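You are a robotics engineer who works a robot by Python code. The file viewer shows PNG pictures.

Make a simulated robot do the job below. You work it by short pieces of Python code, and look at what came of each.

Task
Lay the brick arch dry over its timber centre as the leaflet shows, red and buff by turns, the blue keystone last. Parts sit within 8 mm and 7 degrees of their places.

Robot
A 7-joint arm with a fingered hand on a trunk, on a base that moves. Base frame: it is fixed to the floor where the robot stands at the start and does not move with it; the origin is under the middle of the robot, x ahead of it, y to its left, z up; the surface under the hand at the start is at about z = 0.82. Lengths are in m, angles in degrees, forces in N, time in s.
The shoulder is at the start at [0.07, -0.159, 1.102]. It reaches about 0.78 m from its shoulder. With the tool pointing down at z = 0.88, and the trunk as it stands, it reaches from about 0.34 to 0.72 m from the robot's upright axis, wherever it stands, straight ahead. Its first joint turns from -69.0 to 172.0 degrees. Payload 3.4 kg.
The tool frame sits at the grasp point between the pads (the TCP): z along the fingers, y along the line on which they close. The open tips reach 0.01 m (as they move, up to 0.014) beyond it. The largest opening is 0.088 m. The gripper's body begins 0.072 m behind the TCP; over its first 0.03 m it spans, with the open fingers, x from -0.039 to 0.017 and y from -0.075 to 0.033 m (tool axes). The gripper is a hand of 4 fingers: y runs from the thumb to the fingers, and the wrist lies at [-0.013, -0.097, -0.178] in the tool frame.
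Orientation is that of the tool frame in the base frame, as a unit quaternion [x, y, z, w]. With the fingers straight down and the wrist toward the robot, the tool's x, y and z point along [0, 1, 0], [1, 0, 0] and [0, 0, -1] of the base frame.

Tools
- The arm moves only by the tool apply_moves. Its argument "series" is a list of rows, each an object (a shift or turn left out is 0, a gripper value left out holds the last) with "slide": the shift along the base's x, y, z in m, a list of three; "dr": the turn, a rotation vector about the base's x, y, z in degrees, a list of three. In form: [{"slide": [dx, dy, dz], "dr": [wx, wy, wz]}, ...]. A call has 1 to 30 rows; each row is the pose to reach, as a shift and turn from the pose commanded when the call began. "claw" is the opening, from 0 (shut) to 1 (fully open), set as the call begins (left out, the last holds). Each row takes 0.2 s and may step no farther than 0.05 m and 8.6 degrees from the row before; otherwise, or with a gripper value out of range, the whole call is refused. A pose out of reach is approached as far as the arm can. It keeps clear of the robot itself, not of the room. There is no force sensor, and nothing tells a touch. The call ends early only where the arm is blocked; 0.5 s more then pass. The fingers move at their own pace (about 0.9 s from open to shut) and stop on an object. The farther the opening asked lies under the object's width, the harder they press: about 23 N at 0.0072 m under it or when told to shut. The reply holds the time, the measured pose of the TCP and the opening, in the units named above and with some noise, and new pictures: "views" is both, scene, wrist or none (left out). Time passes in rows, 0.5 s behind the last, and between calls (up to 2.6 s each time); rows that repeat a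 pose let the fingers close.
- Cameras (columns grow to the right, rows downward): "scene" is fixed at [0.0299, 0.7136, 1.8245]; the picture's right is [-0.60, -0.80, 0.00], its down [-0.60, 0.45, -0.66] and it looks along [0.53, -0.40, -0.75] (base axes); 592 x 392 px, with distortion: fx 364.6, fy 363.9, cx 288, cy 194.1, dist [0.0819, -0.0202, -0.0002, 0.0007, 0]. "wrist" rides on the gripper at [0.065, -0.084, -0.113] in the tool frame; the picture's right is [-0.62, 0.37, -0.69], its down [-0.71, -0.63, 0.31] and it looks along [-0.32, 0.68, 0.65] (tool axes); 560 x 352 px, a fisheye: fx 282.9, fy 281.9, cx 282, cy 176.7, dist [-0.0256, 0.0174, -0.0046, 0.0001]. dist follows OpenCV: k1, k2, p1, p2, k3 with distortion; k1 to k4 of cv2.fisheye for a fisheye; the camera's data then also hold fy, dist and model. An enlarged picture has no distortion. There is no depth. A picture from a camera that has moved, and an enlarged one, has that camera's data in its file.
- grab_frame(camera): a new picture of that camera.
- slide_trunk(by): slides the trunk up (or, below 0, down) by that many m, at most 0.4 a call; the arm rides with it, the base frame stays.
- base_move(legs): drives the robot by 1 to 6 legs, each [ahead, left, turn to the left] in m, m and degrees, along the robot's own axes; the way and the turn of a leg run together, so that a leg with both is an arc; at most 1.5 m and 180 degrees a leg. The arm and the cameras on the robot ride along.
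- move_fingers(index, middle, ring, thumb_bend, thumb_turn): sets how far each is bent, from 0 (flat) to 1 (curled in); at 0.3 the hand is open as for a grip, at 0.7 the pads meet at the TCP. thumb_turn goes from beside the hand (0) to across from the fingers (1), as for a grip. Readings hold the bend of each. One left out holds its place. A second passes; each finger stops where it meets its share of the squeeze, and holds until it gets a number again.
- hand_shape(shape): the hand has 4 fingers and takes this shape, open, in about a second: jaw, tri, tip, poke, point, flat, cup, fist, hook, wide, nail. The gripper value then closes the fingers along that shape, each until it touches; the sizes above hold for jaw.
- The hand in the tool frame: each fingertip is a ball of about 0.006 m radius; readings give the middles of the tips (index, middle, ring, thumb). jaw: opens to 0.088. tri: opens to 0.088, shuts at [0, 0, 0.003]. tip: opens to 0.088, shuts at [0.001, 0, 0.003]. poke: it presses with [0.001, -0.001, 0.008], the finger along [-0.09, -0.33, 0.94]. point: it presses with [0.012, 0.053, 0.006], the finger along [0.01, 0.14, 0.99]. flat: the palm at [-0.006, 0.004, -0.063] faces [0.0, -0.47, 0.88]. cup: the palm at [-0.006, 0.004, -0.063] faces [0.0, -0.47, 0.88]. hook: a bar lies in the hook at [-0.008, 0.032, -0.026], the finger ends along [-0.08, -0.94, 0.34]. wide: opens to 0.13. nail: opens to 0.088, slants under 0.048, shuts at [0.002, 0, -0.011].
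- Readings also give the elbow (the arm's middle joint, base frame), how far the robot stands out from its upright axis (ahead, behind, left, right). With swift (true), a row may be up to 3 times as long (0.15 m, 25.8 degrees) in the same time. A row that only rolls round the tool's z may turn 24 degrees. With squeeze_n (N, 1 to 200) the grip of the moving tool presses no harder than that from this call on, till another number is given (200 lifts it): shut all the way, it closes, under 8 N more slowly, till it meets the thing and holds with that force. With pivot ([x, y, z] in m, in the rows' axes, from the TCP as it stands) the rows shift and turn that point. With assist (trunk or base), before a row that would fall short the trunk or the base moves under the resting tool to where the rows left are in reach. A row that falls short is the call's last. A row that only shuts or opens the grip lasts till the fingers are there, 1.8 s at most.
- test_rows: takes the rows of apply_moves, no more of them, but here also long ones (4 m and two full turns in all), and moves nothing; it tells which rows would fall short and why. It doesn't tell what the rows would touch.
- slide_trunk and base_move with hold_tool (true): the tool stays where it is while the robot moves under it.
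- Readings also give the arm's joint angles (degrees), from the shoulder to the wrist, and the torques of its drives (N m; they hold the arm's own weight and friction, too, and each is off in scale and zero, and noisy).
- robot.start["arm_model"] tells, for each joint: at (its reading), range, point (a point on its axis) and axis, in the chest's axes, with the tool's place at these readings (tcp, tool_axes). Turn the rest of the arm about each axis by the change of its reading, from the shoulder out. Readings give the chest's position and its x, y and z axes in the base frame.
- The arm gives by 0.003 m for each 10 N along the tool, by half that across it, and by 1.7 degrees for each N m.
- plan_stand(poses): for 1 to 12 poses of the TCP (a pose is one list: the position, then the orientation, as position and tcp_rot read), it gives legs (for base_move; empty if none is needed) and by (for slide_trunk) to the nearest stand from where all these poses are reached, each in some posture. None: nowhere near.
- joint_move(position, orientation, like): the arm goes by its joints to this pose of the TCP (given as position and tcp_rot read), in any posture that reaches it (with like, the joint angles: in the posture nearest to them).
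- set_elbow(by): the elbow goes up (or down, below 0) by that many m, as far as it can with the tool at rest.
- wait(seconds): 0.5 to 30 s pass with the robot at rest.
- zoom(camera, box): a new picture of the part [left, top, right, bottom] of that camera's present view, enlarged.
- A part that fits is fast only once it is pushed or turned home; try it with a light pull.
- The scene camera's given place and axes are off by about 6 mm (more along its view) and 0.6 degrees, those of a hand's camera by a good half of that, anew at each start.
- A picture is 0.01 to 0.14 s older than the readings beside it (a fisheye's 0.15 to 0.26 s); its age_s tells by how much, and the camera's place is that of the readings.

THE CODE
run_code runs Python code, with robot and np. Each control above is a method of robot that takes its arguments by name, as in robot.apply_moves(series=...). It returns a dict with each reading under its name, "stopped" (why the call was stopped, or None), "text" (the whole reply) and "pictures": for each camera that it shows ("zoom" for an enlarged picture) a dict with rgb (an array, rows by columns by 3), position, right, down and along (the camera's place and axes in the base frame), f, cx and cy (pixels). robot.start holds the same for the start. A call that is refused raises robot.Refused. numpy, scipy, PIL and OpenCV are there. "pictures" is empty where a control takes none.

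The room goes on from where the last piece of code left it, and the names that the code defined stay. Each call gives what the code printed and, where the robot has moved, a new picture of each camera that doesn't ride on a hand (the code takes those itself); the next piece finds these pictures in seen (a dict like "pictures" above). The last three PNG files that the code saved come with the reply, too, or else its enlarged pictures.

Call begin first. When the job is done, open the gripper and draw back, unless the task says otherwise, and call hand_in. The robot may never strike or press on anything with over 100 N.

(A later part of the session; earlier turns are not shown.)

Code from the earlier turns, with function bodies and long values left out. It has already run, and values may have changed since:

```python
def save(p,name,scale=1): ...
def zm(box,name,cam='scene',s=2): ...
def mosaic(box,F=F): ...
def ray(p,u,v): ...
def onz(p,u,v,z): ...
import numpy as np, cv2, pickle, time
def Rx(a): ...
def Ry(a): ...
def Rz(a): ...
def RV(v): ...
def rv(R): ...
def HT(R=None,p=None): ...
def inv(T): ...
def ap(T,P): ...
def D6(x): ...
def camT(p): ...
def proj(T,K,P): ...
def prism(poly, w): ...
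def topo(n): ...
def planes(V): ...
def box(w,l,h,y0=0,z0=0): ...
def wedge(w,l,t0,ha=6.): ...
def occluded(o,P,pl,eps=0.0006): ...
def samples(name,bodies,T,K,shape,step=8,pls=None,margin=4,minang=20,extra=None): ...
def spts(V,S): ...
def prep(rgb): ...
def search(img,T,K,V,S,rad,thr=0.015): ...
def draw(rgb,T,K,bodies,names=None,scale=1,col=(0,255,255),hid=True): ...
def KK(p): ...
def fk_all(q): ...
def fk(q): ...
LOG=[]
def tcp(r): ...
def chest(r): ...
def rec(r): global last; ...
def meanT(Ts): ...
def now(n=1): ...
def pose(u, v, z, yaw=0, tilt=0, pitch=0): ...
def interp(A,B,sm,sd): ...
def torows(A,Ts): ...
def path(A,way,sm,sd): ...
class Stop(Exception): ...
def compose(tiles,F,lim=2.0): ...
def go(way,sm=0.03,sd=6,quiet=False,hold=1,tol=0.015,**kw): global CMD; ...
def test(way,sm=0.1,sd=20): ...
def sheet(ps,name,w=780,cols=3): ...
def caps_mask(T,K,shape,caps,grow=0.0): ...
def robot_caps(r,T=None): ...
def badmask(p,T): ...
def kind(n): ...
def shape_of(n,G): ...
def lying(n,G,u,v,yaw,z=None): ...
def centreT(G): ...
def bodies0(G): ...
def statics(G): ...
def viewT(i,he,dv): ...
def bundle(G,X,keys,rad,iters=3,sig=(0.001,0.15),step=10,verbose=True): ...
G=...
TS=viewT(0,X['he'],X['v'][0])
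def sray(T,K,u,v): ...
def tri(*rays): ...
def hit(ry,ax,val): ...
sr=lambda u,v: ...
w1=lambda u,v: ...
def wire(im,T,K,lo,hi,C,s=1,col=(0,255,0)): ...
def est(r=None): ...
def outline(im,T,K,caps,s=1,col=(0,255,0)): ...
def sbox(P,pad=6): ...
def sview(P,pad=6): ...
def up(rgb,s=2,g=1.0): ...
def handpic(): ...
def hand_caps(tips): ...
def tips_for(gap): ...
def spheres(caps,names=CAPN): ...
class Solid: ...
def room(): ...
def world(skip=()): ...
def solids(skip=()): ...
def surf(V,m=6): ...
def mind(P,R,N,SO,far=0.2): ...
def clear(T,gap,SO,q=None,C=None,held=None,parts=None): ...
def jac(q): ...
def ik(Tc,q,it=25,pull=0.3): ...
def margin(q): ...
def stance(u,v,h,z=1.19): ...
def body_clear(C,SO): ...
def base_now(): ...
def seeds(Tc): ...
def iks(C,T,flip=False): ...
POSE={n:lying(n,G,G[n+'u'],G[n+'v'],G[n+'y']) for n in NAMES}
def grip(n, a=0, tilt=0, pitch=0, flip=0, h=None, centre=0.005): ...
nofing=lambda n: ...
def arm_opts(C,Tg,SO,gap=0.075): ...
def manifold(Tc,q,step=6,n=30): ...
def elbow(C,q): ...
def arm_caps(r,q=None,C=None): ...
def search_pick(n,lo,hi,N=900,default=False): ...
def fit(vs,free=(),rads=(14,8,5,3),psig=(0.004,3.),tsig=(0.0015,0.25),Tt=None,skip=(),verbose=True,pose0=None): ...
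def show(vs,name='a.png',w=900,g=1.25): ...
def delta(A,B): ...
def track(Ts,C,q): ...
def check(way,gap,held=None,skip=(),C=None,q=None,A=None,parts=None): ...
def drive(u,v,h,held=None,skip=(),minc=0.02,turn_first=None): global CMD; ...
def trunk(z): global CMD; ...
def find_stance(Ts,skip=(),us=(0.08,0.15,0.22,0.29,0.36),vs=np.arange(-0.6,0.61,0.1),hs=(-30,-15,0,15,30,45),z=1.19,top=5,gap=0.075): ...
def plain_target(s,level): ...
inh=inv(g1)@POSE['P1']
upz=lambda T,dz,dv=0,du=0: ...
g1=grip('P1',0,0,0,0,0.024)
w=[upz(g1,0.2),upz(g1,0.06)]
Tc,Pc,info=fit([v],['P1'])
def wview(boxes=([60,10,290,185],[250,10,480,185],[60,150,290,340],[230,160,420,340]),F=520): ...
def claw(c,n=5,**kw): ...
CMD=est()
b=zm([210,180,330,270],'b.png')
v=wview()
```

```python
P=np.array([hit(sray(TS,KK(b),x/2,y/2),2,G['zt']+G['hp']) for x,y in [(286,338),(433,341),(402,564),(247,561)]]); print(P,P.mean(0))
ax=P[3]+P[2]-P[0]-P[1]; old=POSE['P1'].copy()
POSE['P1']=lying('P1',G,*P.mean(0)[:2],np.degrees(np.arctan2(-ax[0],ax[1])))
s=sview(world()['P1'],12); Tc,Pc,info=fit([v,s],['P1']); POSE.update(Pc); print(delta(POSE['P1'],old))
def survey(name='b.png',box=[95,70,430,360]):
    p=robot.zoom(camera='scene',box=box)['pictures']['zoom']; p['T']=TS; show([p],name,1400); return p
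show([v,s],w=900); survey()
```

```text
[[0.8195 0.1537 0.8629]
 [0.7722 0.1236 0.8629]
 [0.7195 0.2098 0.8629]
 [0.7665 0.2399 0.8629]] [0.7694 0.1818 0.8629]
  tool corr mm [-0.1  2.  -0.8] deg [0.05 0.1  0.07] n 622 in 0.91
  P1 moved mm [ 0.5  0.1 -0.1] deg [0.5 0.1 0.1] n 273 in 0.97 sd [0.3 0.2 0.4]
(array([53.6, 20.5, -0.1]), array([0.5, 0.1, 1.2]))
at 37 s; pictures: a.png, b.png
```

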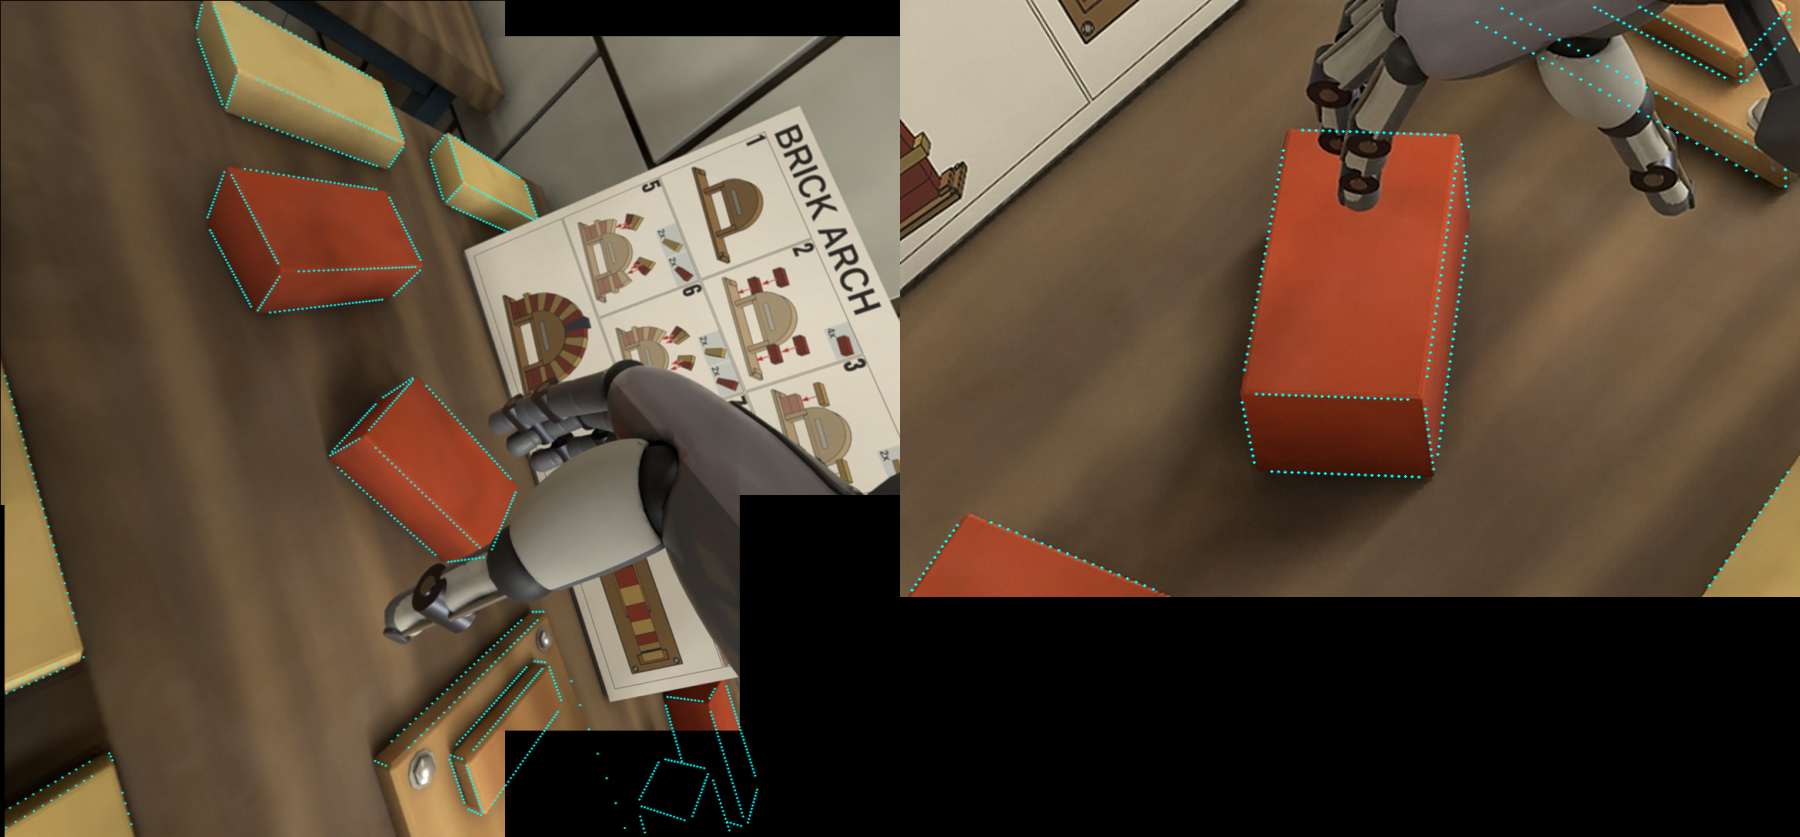

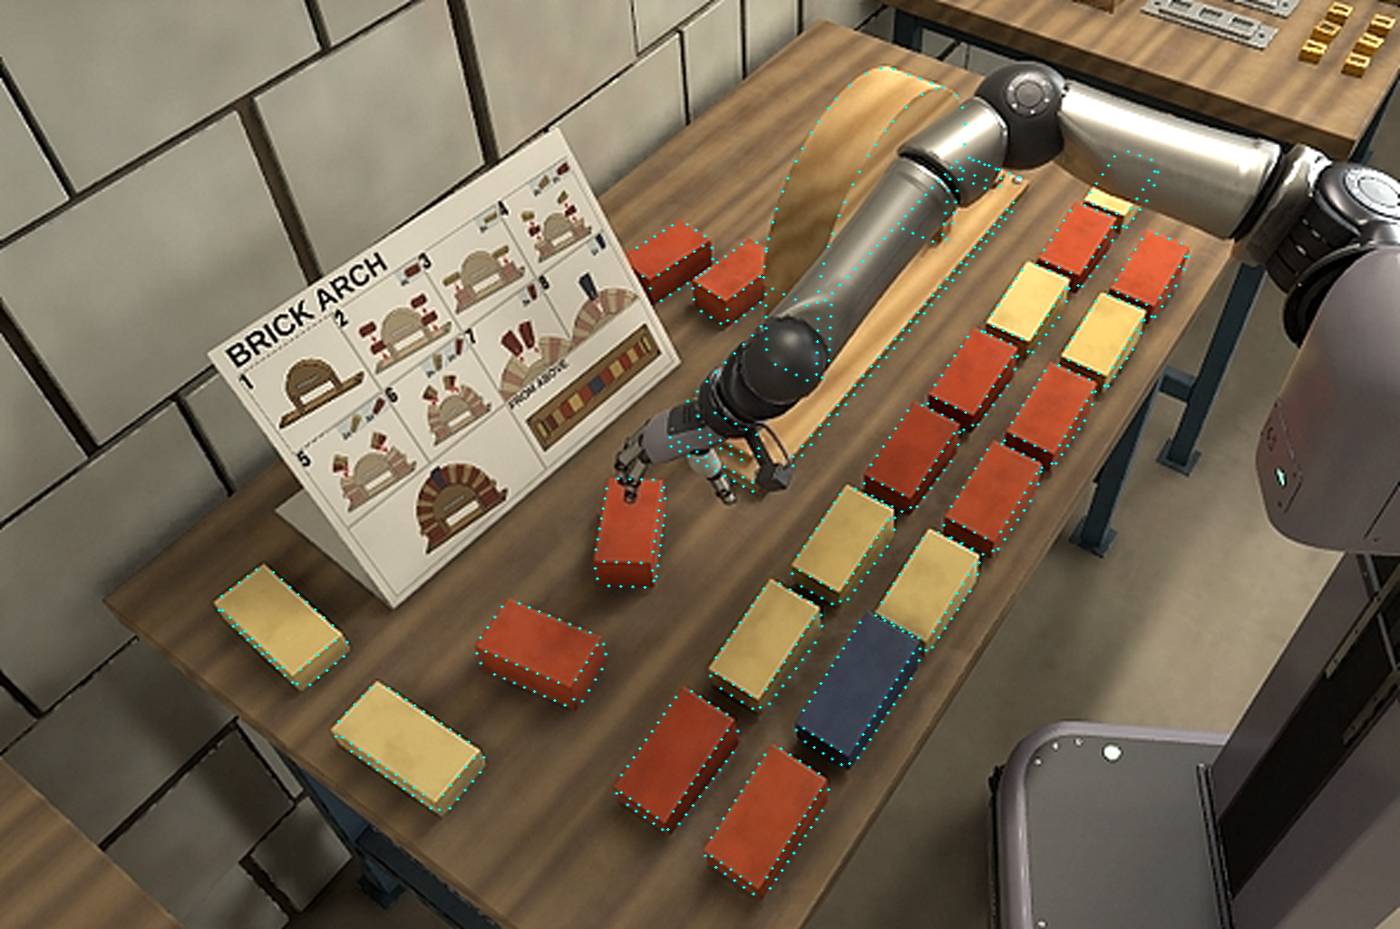

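```python
src=open('lib7.py').read()
src=src.replace("[[psig[0]]*3+[np.radians(psig[1])]*3]*len(free)","[sig6(psig[n] if isinstance(psig,dict) else psig) for n in free]")
src+=r'''
def sig6(s): return [s[0]]*3+[np.radians(s[1])]*3 if len(s)==2 else list(s[:3])+list(np.radians(s[3:]))
FLAT=(0.003,0.003,0.0001,0.05,0.05,2.)
def look(n,scene=True,psig=FLAT,minin=0.7,maxmove=0.004,**kw):
    global CMD,VS
    VS=[wview()]+([sview(world()[n],12)] if scene else [])
    Tc,Pc,info=fit(VS,[n],psig=psig,**kw)
    if info[n][0]<40 or info[n][1]<minin or np.linalg.norm(Pc[n][:3,3]-POSE[n][:3,3])>maxmove:
        show(VS); raise Stop('look: %s not as expected'%n)
    POSE.update(Pc); CMD=Tc.copy(); return Tc
def back(T,d): return T@HT(None,[0,0,-d])
def descend(n,gf,cl=0.9,dirv=(0,0,1),stages=(0.06,0.028)):
    dirv=np.array(dirv,float); off=lambda d: HT(None,dirv*d)@gf()
    for d in stages:
        go(off(d),sm=0.02,claw=cl,quiet=True); Tc=look(n); print(' stage',d,'off',delta(Tc,off(d)))
    go(off(0.014),sm=0.008,quiet=True,tol=0.006); go(off(0),sm=0.008,quiet=True,tol=0.006)
    Tc=look(n); print(' at grip, off',delta(Tc,gf()))
def held_look(n,scene=True,psig=(0.004,4.),**kw):
    global INH
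    POSE[n]=est()@INH; Tc=look(n,scene,psig,maxmove=0.012,minin=0.6,**kw); new=inv(Tc)@POSE[n]
    print('  in-hand change (tool axes)',delta(new,INH),'gap',last['finger_gap']); INH=new; return Tc
'''
open('lib7.py','w').write(src); exec(src)
POSE['P1']=lying('P1',G,*POSE['P1'][:2,3],31.4); CMD=Tc.copy()
gf=lambda: grip('P1',0,0,0,0,0.024)
print(check([upz(gf(),0.07),gf()],0.08))
go(upz(gf(),0.07))
descend('P1',gf)
tq0=np.array(last['joint torques']); show(VS)
```

```text
[((0.0446, 'mtip', 'P1'), 41, np.float64(0.0)), ((0.0081, 'tdist', 'P1'), 37, np.float64(0.0))]
at [0.7668 0.185  0.9154] err mm [-0.5 -1.1  1.2] deg [0.1 0.2 0.1] q [96.0, 16.5, 59.0, 59.5, 79.3, 41.2, -125.5] gap 0.0792
  tool corr mm [-0.6  1.9  1.3] deg [0.02 0.06 0.12] n 455 in 0.87
  P1 moved mm [ 0.1 -0.1 -0. ] deg [0.  0.  0.1] n 266 in 0.92 sd [0.2 0.2 0.1]
 stage 0.06 off (array([ 0.1, -0.6,  1.3]), array([0.1, 0.3, 0.1]))
  tool corr mm [-0.2  1.9 -0.2] deg [-0.02  0.06  0.08] n 388 in 0.89
  P1 moved mm [ 0.1 -0.  -0. ] deg [0.  0.  0.1] n 252 in 0.92 sd [0.2 0.2 0.1]
 stage 0.028 off (array([ 1.1,  0.1, -0.6]), array([-0. , -0.4, -0. ]))
  tool corr mm [0.1 2.1 0.1] deg [-0.09  0.06  0.12] n 344 in 0.87
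  P1 moved mm [ 0.1  0.  -0. ] deg [0.  0.  0.1] n 233 in 0.92 sd [0.2 0.2 0.1]
 at grip, off (array([-0.9,  1.2, -0.8]), array([ 0. ,  0.3, -0.1]))
at 42 s; pictures: scene, a.png
```

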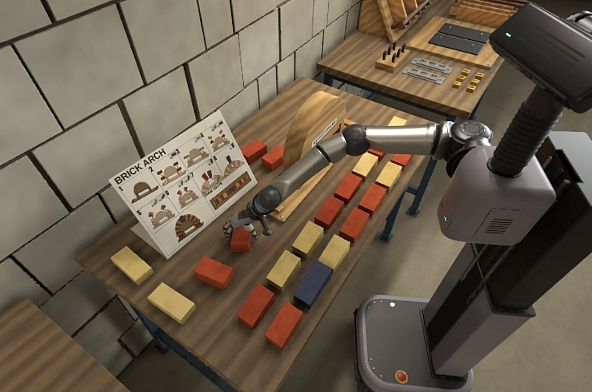

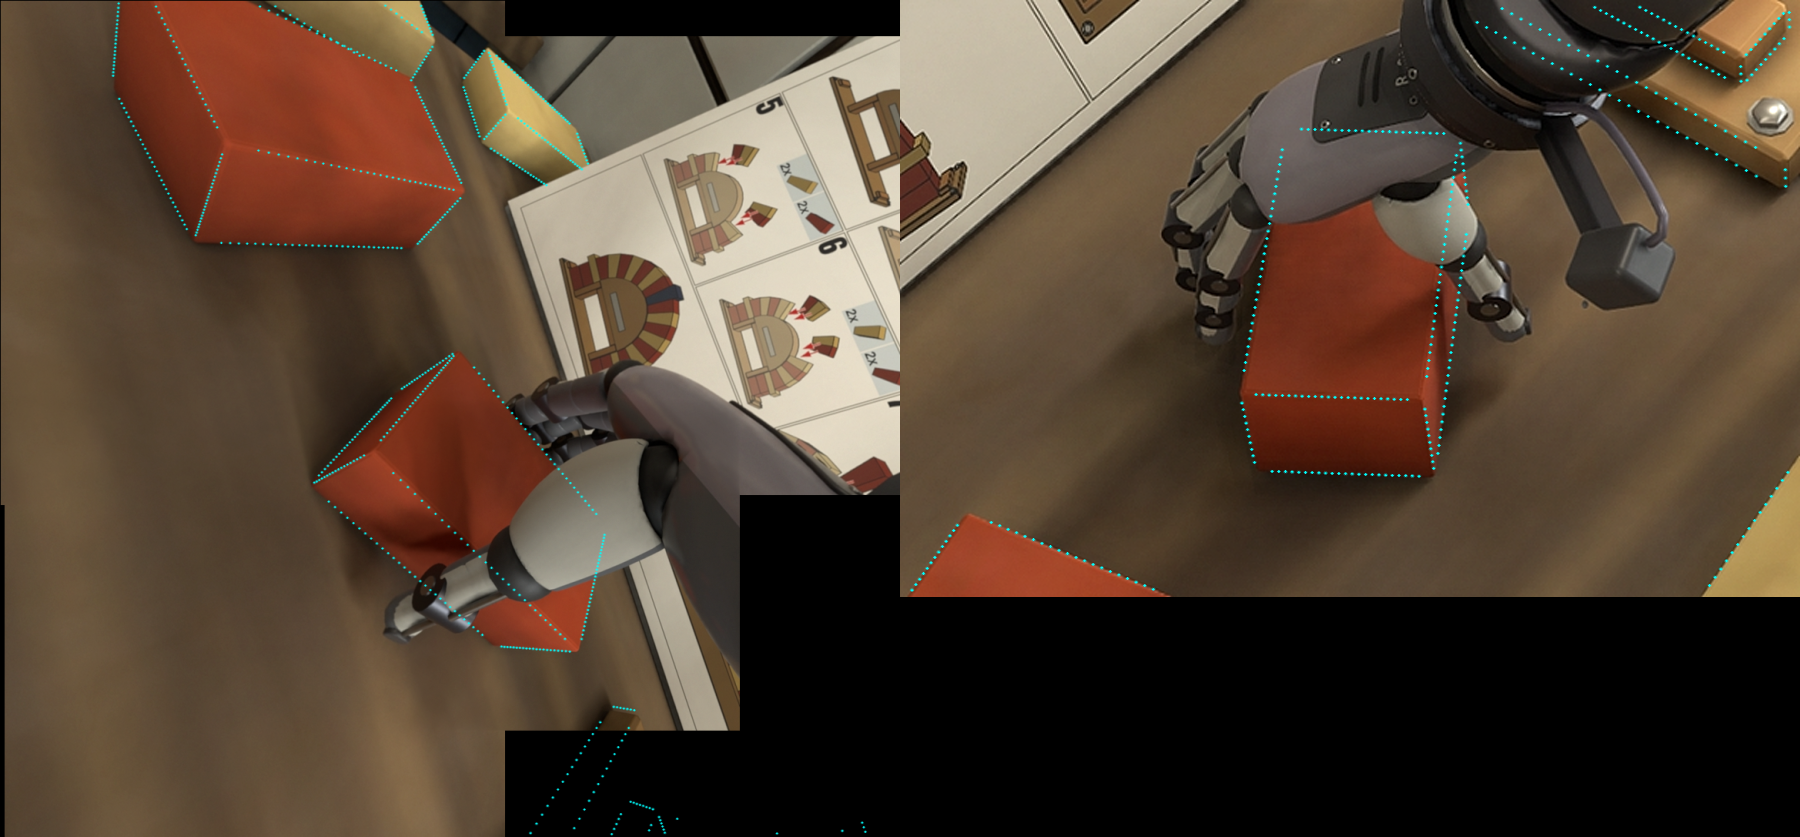

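```python
INH=inv(CMD)@POSE['P1']
claw(0,6); print(last['finger_gap'],last['fingertips'],last['bend'])
held_look('P1'); v1=VS
go(upz(CMD,0.03),sm=0.008)
print(last['finger_gap'],last['fingertips'],tq0,last['joint torques'])
held_look('P1')
show(v1+VS,w=800)
```

```text
0.0459 [[0.0054, 0.0312, 0.0028], [-0.0093, 0.0324, 0.0031], [-0.023, 0.0319, 0.0002], [0.0003, -0.031, 0.0025]] [0.47, 0.47, 0.47, 0.52, 1.0]
  tool corr mm [ 1.   1.7 -0.7] deg [ 0.02 -0.    0.04] n 335 in 0.87
  P1 moved mm [0.7 1.3 0.6] deg [-0.2  0.9 -0.4] n 221 in 0.99 sd [0.2 0.2 0.4]
  in-hand change (tool axes) (array([-0.2, -0.4, -1.3]), array([0.9, 0.3, 0.5])) gap 0.0459
at [0.7651 0.1852 0.8724] err mm [-1.7 -2.2  0.7] deg [ 0.1 -0.1 -0.2] q [91.2, 14.2, 57.2, 55.6, 77.4, 37.4, -123.7] gap 0.0453
0.0453 [[0.0054, 0.0312, 0.0028], [-0.0093, 0.0324, 0.0031], [-0.023, 0.0319, 0.0002], [0.0017, -0.0311, 0.0031]] [13.09 -0.17  3.34 -2.63 -0.16 -0.34 -0.01] [16.44, 0.73, 4.57, -2.85, -0.27, -0.38, -0.03]
  tool corr mm [ 0.8  2.5 -2. ] deg [-0.02  0.09  0.24] n 387 in 0.93
  P1 moved mm [ 0.3  2.6 -2.3] deg [ 0.2 -0.1 -0.7] n 220 in 0.99 sd [0.3 0.2 0.4]
  in-hand change (tool axes) (array([ 0.3, -0.4,  0.3]), array([-0.3,  0.1,  0.9])) gap 0.0453
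at 46 s; pictures: scene, a.png
```

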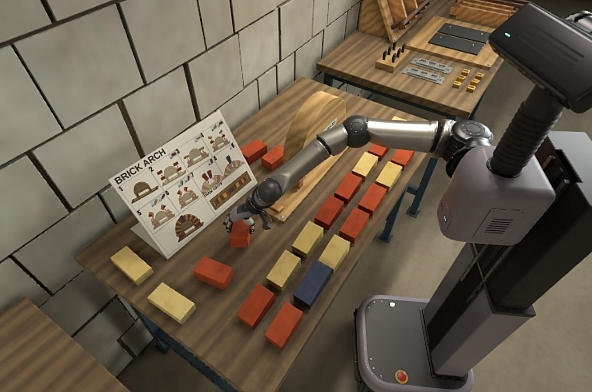

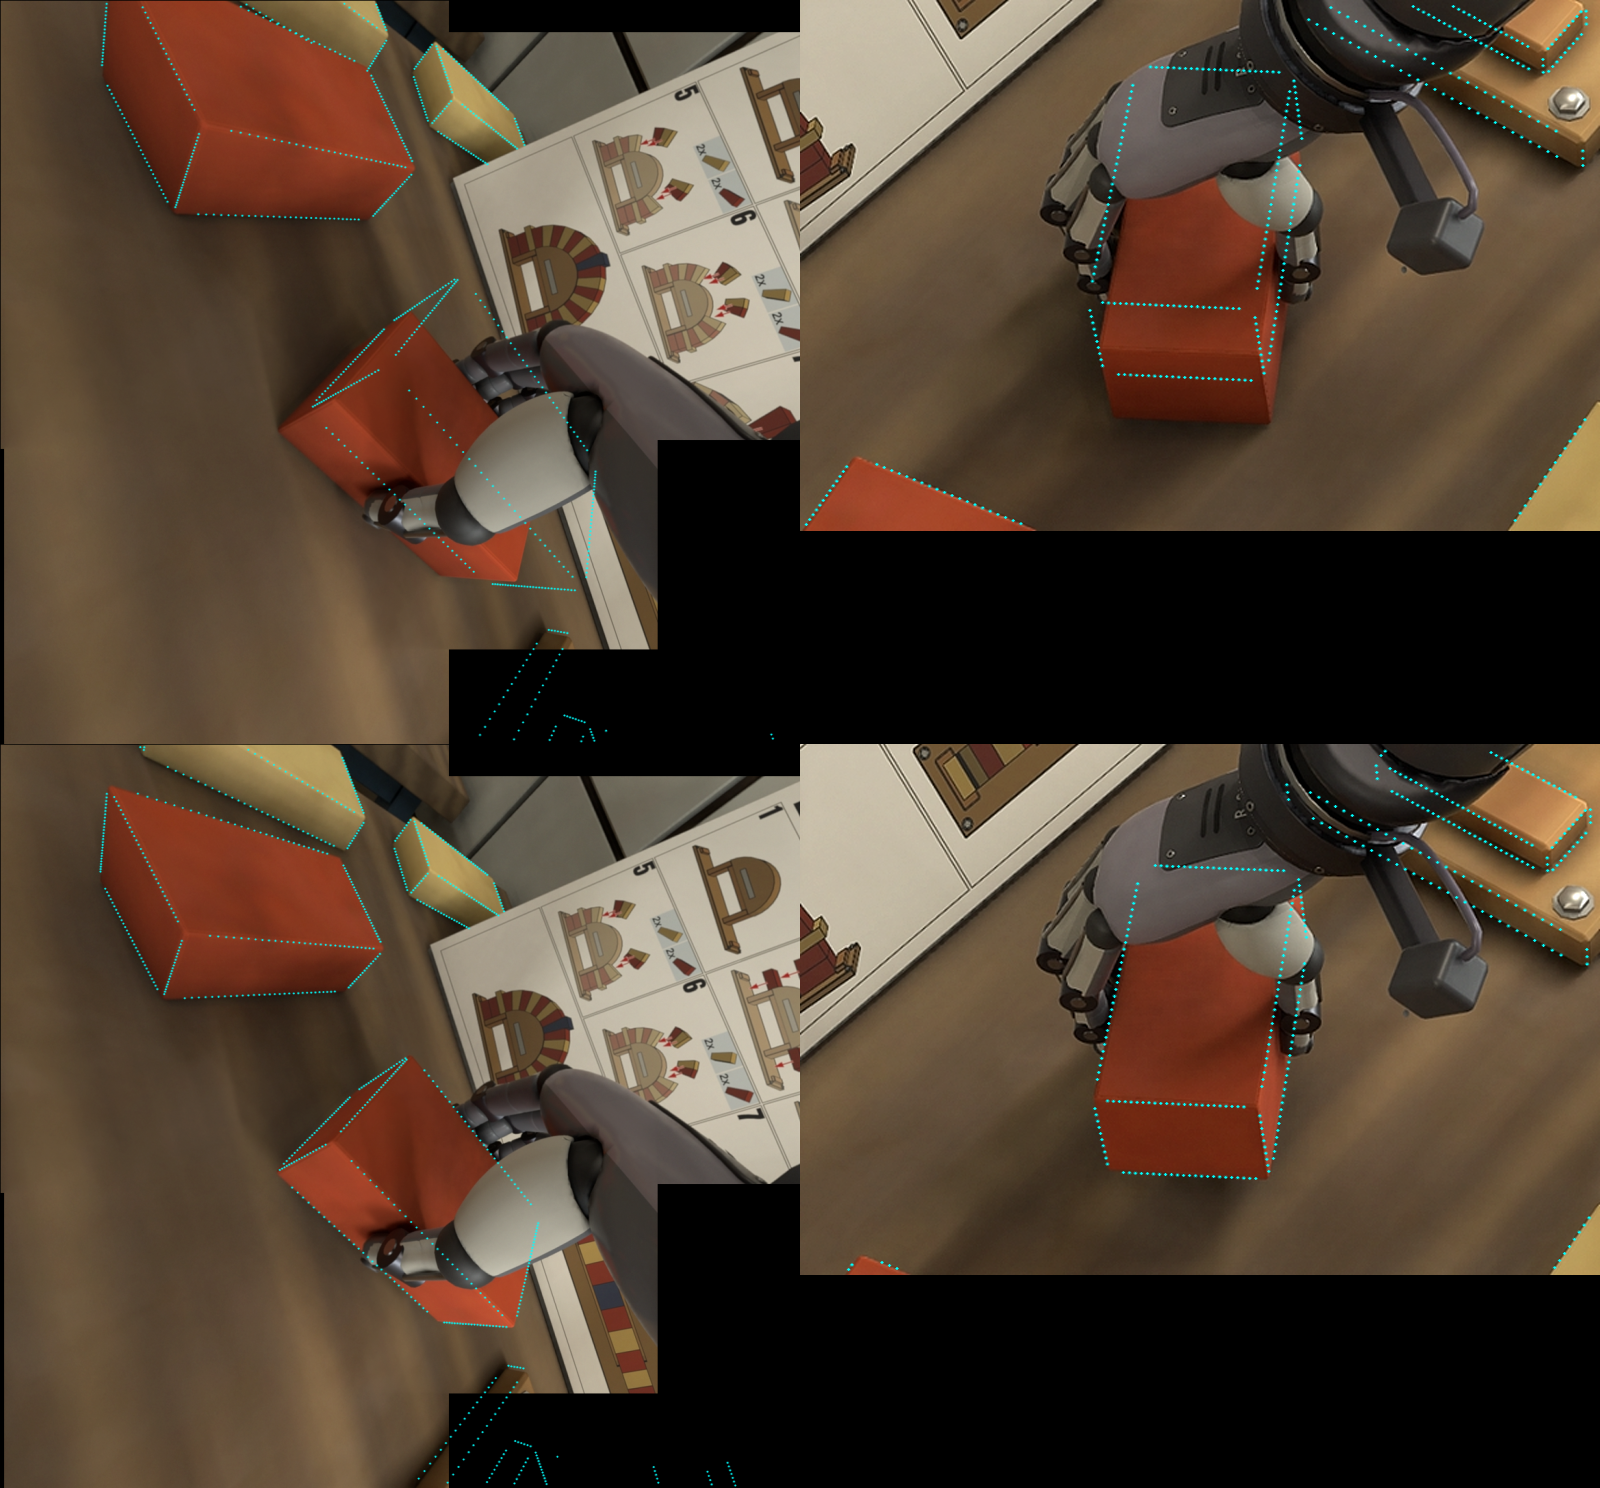

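```python
def heldV(n): return ap(INH,shape_of(n,G))
def safe(way,n=None,minc=0.012,**kw):
    if not isinstance(way,list): way=[way]
    c=check(way,max(last['finger_gap'],0.056),heldV(n) if n else None,[n] if n else [])
    print(' path',[(x[0],x[1]) for x in c])
    if min(x[0][0] for x in c)<minc: raise Stop('tight path')
    tx=test(way)['text']
    if not tx.startswith('every'): print(tx); raise Stop('reach')
    return go(way,**kw)
n='P1'
safe([upz(CMD,0.10),pose(0.57,0.08,1.02,15)],n)
drive(0.15,-0.42,0,heldV(n),[n])
TGT=plain_target(-1,0); tp=lambda dz=0,dv=0,du=0: upz(TGT,dz,dv,du)@inv(INH)
safe([tp(0.16,-0.02,-0.15),tp(0.14,-0.02),tp(0.05,-0.006)],n,minc=0.004)
held_look(n); print(delta(POSE[n],TGT)); show(VS)
```

```text
path [((0.0477, 'held', 'table'), 39), ((0.1003, 'held', 'F2'), 19)]
at [0.5691 0.0768 1.0236] err mm [-0.9 -3.2  3.6] deg [-0.1 -0.4 -0.2] q [125.0, 34.7, 59.2, 126.2, 70.1, 74.7, -72.5] gap 0.0443
base [ 0.1493 -0.4249 -0.2   ] sweep (0.062, 'base', 'legR')
 path [((0.0892, 'held', 'centre'), 17), ((0.0219, 'held', 'centre'), 21), ((0.0099, 'held', 'postR'), 51)]
at [ 0.7592 -0.4663  0.9105] err mm [-0.2  0.2  0.6] deg [-0.2  0.2  0.2] q [103.0, 22.9, 53.8, 84.4, 64.1, 45.1, -101.2] gap 0.0437
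  tool corr mm [-0.1 -0.6  1.3] deg [-0.03  0.1   0.  ] n 123 in 0.78
  P1 moved mm [-0.4 -1.   0.1] deg [1.6 0.4 0.5] n 175 in 0.95 sd [0.3 0.2 0.6]
  in-hand change (tool axes) (array([-0.4, -0.3,  1.3]), array([ 0.3,  1.7, -0.5])) gap 0.0437
(array([ 0.7, -7.1, 51. ]), array([1.5, 0.5, 0.7]))
at 56 s; pictures: scene, a.png
```

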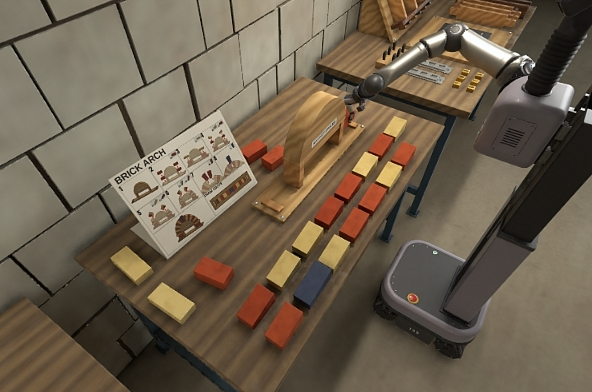

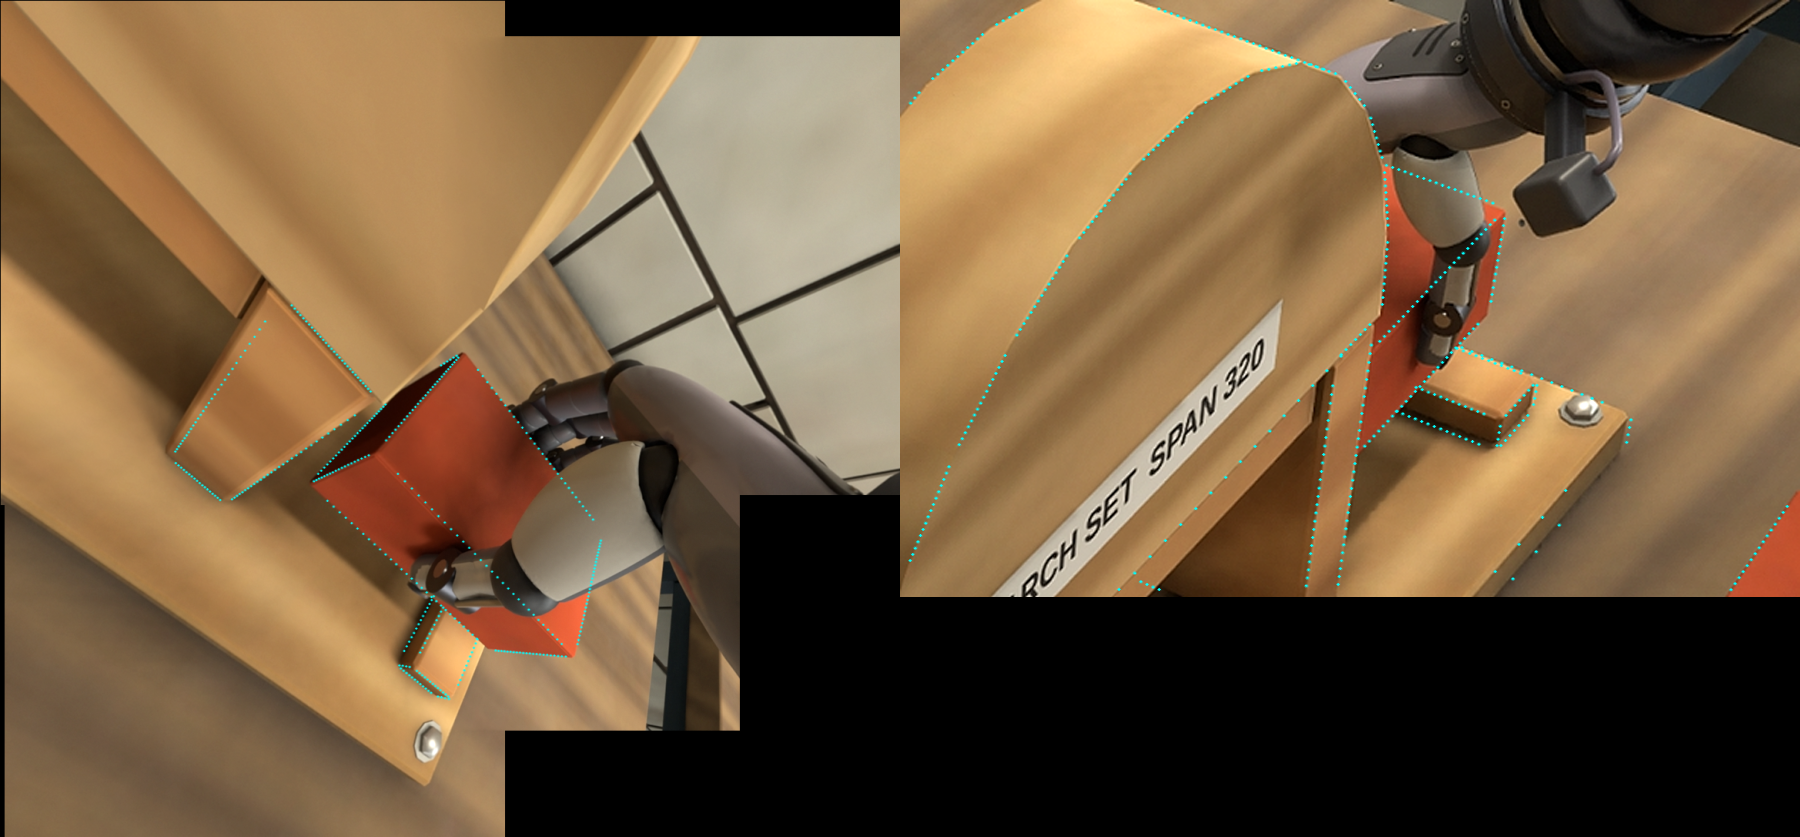

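```python
lib8=r'''
def samples(name,bodies,T,K,shape,step=8,pls=None,margin=4,minang=20,extra=None):
    V=bodies[name]; faces,E=topo(len(V)//2)
    if pls is None: pls={k:planes(v) for k,v in bodies.items()}
    N,D=pls[name]; o=T[:3,3]; fr=(N@o-D)>0; out=[]
    if (proj(T,K,V)[1]<0.02).all(): return np.zeros((0,4))
    for (a,b),fs in E.items():
        if not fr[fs].any(): continue
        sil=not fr[fs].all()
        if not sil and N[fs[0]]@N[fs[1]]>np.cos(np.radians(minang)): continue
        L=np.linalg.norm(V[a]-V[b]); m=min(0.003/L,0.2); s=np.linspace(m,1-m,int(L/0.001)+2)
        u,z=proj(T,K,V[a]*(1-s[:,None])+V[b]*s[:,None])
        ok=(z>0.02)&(u[:,0]>margin)&(u[:,1]>margin)&(u[:,0]<shape[1]-margin)&(u[:,1]<shape[0]-margin)
        if ok.sum()<2: continue
        s=s[ok];u=u[ok]; d=np.linalg.norm(u-u[0],axis=1); n=int(min(d[-1]/step,40))
        if n<1: continue
        for x in np.interp((np.arange(n)+.5)/n*d[-1],d,s): out.append((a,b,x,sil))
    if not out: return np.zeros((0,4))
    S=np.array(out,float); P=spts(V,S); ok=np.ones(len(S),bool)
    for k,pl in pls.items():
        if k!=name and ok.any(): ok&=~occluded(o,P,pl)
    return S[ok]
'''
open('lib8.py','w').write(lib8); exec(lib8)
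held_look(n); print(delta(POSE[n],TGT))
go(tp(0.02,0.0),sm=0.008)
held_look(n); print(delta(POSE[n],TGT),last['fingertips'],last['joint torques']); show(VS)
SOx=solids([n]); Vb=surf(world()[n]); print({k:round(float(SOx[k].dist(upz(HT(),-0.012)[:3,3]+Vb).min()),4) for k in('postR','stopR','board')})
```

```text
tool corr mm [ 0.5 -0.2  0.6] deg [-0.52  0.22 -0.02] n 275 in 0.83
  P1 moved mm [ 0.4 -0.2  0.8] deg [-0.5  0.4 -0. ] n 191 in 0.93 sd [0.3 0.2 0.5]
  in-hand change (tool axes) (array([ 0. , -0.1, -0.1]), array([0.1, 0. , 0. ])) gap 0.0437
(array([ 1.2, -6.7, 50.5]), array([1.1, 0.8, 0.7]))
at [ 0.758  -0.4605  0.88  ] err mm [-1.9 -0.5 -0.8] deg [ 0.9 -0.3 -0.3] q [99.3, 20.0, 52.3, 82.2, 58.8, 44.7, -95.2] gap 0.0437
  tool corr mm [ 1.  -0.8  0.9] deg [-0.06  0.34  0.19] n 297 in 0.96
  P1 moved mm [0.8 0.6 1.3] deg [-0.5  0.5 -0.2] n 148 in 0.86 sd [0.3 0.3 0.5]
  in-hand change (tool axes) (array([ 1.4, -0.2, -0.5]), array([ 0.2, -0.5,  0.4])) gap 0.0437
(array([ 0.2,  0.1, 19.8]), array([ 0.3,  0.2, -0.5])) [[0.0054, 0.0312, 0.0028], [-0.0094, 0.0315, 0.003], [-0.0237, 0.0306, 0.0011], [-0.0003, -0.0318, 0.0021]] [14.18, -0.06, 5.48, -2.78, -0.64, -0.13, -0.01]
{'postR': 0.0034, 'stopR': 0.0013, 'board': 0.0092}
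at 58 s; pictures: scene, a.png
```

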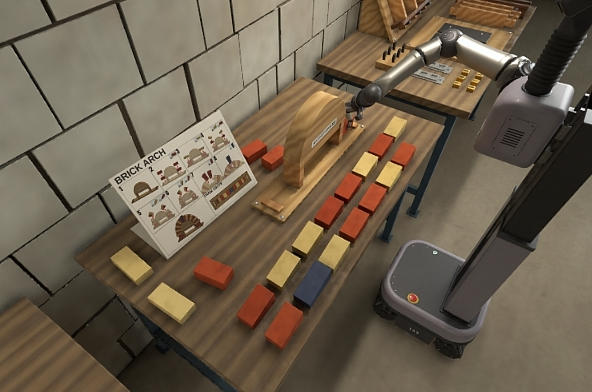

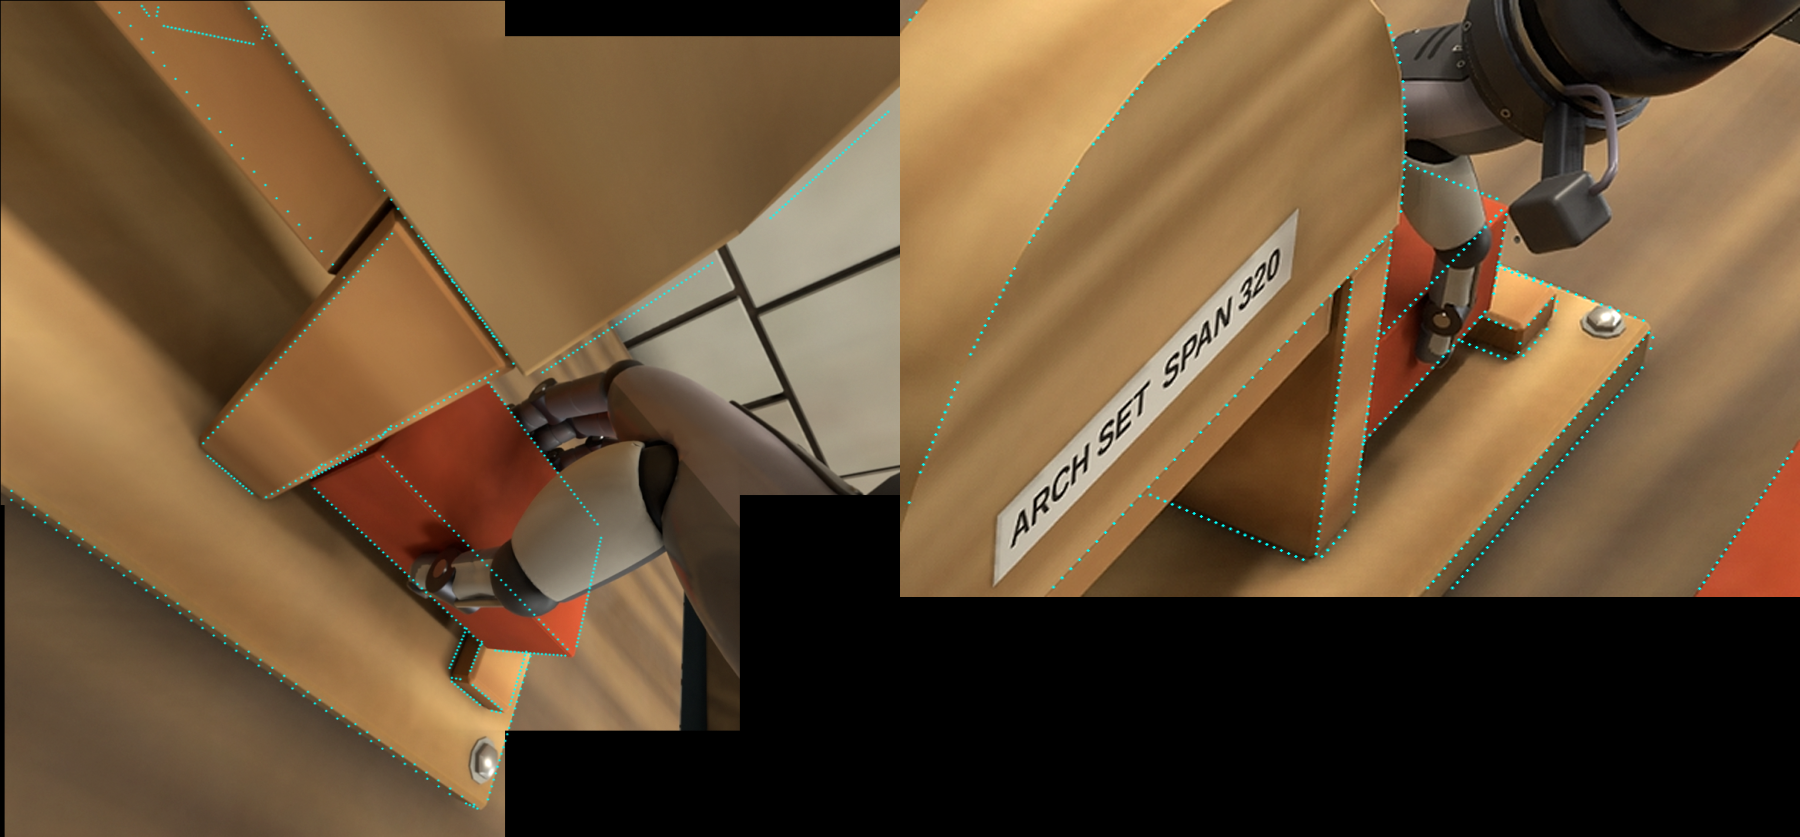

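```python
go(tp(0.007,0.0005),sm=0.005)
held_look(n); print(delta(POSE[n],TGT),last['fingertips'],last['joint torques'])
assert POSE[n][2,3]-TGT[2,3]<0.0095
go(tp(0.0,0.0),sm=0.004)
held_look(n); print(delta(POSE[n],TGT),last['fingertips'],last['joint torques']); show(VS)
```

```text
at [ 0.7584 -0.4593  0.8655] err mm [-1.6  1.7 -1.9] deg [ 0.1 -0.4 -0.1] q [96.5, 19.8, 53.2, 81.0, 55.8, 44.7, -94.6] gap 0.0437
  tool corr mm [-0.2 -0.8  0.3] deg [ 0.09 -0.15  0.23] n 337 in 0.81
  P1 moved mm [-0.3 -0.6  0.3] deg [ 0.2 -0.1 -0.1] n 150 in 0.77 sd [0.3 0.3 0.5]
  in-hand change (tool axes) (array([ 0.2, -0.1, -0.1]), array([0. , 0.1, 0.3])) gap 0.0437
(array([-1.8,  0.5,  4.8]), array([ 0.2, -0.5, -0.3])) [[0.0054, 0.0312, 0.0028], [-0.0094, 0.0315, 0.003], [-0.0237, 0.0306, 0.0011], [-0.0003, -0.0318, 0.0021]] [14.04, -0.2, 5.77, -2.64, -0.47, -0.14, -0.09]
at [ 0.7589 -0.4593  0.8621] err mm [-1.1  2.4  1.8] deg [-0.1  0.1  0. ] q [96.1, 19.3, 53.1, 79.7, 57.1, 43.9, -96.4] gap 0.0437
  tool corr mm [ 1.  -0.  -0.1] deg [ 0.27 -0.15 -0.21] n 272 in 0.90
  P1 moved mm [ 1.  -0.3 -0.2] deg [ 0.3  0.1 -0.3] n 143 in 0.86 sd [0.3 0.4 0.5]
  in-hand change (tool axes) (array([-0.3,  0.1,  0. ]), array([0.2, 0.1, 0. ])) gap 0.0437
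(array([-0.1,  1.8,  1.8]), array([ 0.2,  0.2, -0.2])) [[0.0063, 0.0314, 0.0028], [-0.0094, 0.0315, 0.003], [-0.0237, 0.0306, 0.0011], [0.0011, -0.0321, 0.0029]] [12.57, -0.13, 4.21, -2.32, -0.41, -0.08, -0.09]
at 59 s; pictures: scene, a.png
```

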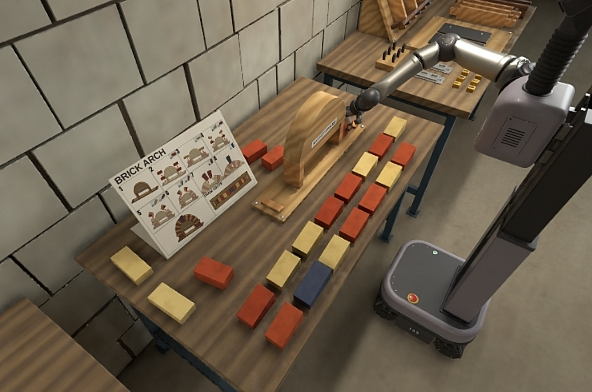

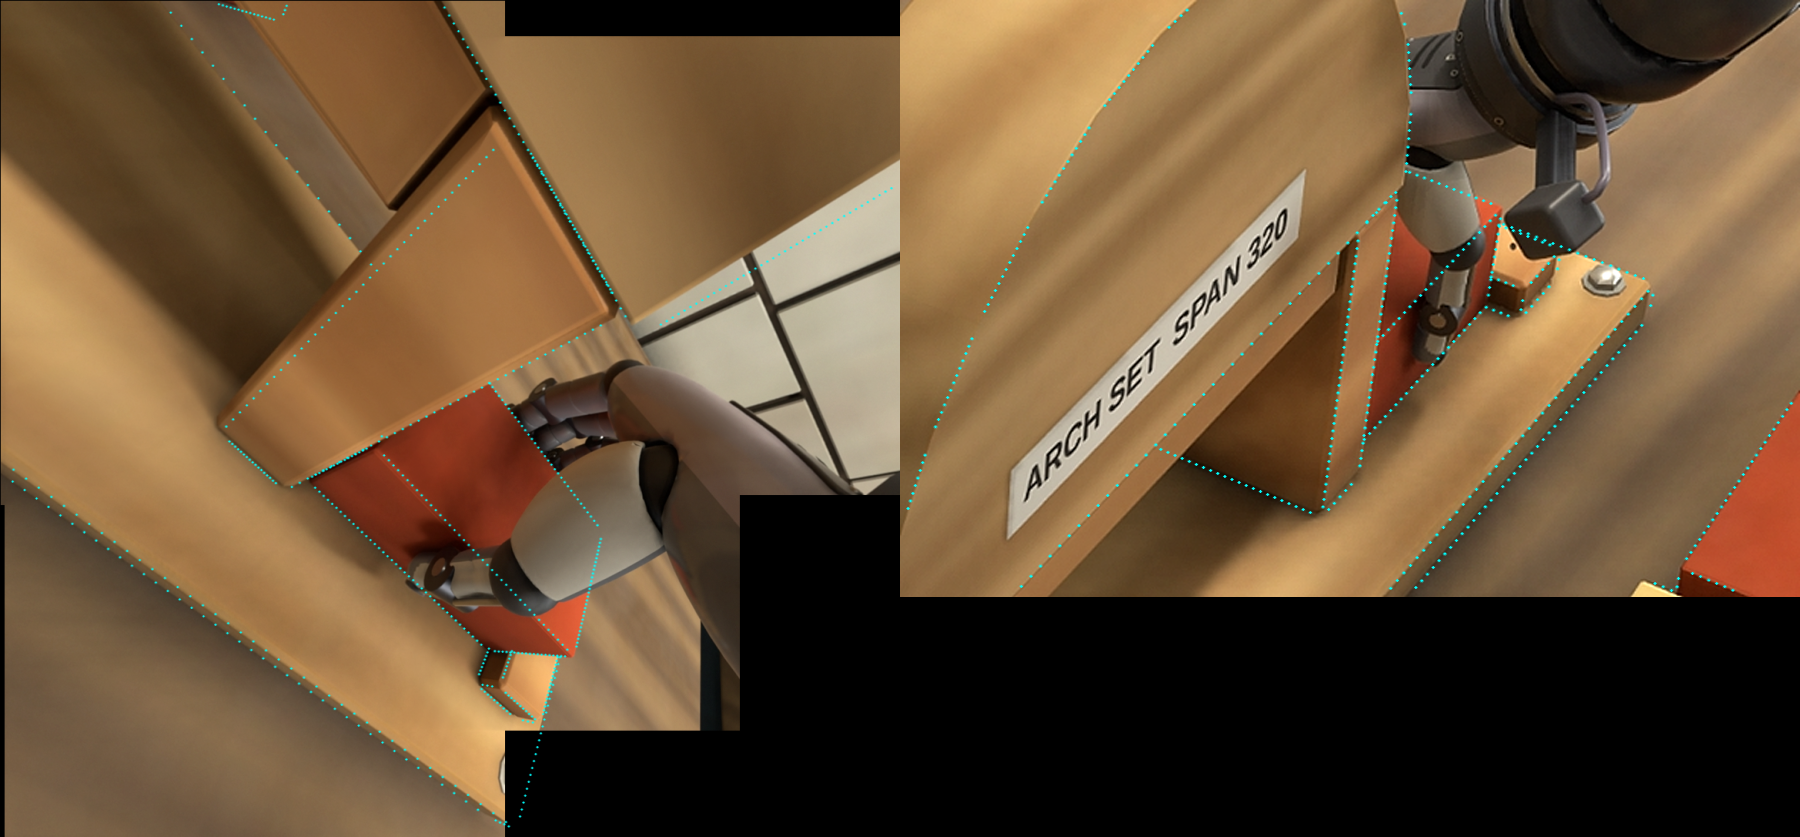

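```python
go(upz(CMD,-0.001,-0.001),quiet=True); print(last['joint torques'])
claw(0.88,5); print(last['finger_gap'],last['joint torques'])
go(upz(CMD,0.05),sm=0.012)
look(n,psig=(0.004,3.)); print(delta(POSE[n],TGT)); va=VS
go(pose(0.66,-0.52,1.0,0,15))
look(n,psig=(0.004,3.)); print(delta(POSE[n],TGT)); show(VS)
```

```text
[12.15, 1.54, 3.34, -1.93, -0.13, 0.18, -0.15]
0.0765 [12.55, 0.09, 4.35, -1.74, -0.19, 0.0, -0.09]
at [ 0.7596 -0.4601  0.9107] err mm [-0.3  0.4 -0.5] deg [-0.2  0.2  0.2] q [102.6, 21.3, 54.0, 83.9, 62.9, 46.6, -100.1] gap 0.0765
  tool corr mm [ 0.1 -0.2  0.1] deg [-0.27 -0.01  0.16] n 261 in 0.95
  P1 moved mm [ 0.4 -0.6 -0.3] deg [-0.8  0.  -0.2] n 153 in 0.95 sd [0.3 0.4 0.7]
(array([0.3, 1.3, 1.4]), array([-0.6,  0.2, -0.4]))
at [ 0.6612 -0.5176  0.9997] err mm [ 1.2  2.4 -0.3] deg [-0.  -0.1 -0.1] q [119.4, 53.5, 53.9, 117.8, 65.8, 44.6, -98.5] gap 0.0765
  tool corr mm [ 2.8 -1.7 -0.2] deg [-0.16  0.02 -0.13] n 663 in 0.87
  P1 moved mm [-0.  -1.3 -0.7] deg [ 0.6 -0.3  0.4] n 150 in 0.89 sd [0.5 0.5 0.9]
(array([ 0.3, -0. ,  0.7]), array([ 0.1, -0.1, -0. ]))
at 65 s; pictures: scene, a.png
```

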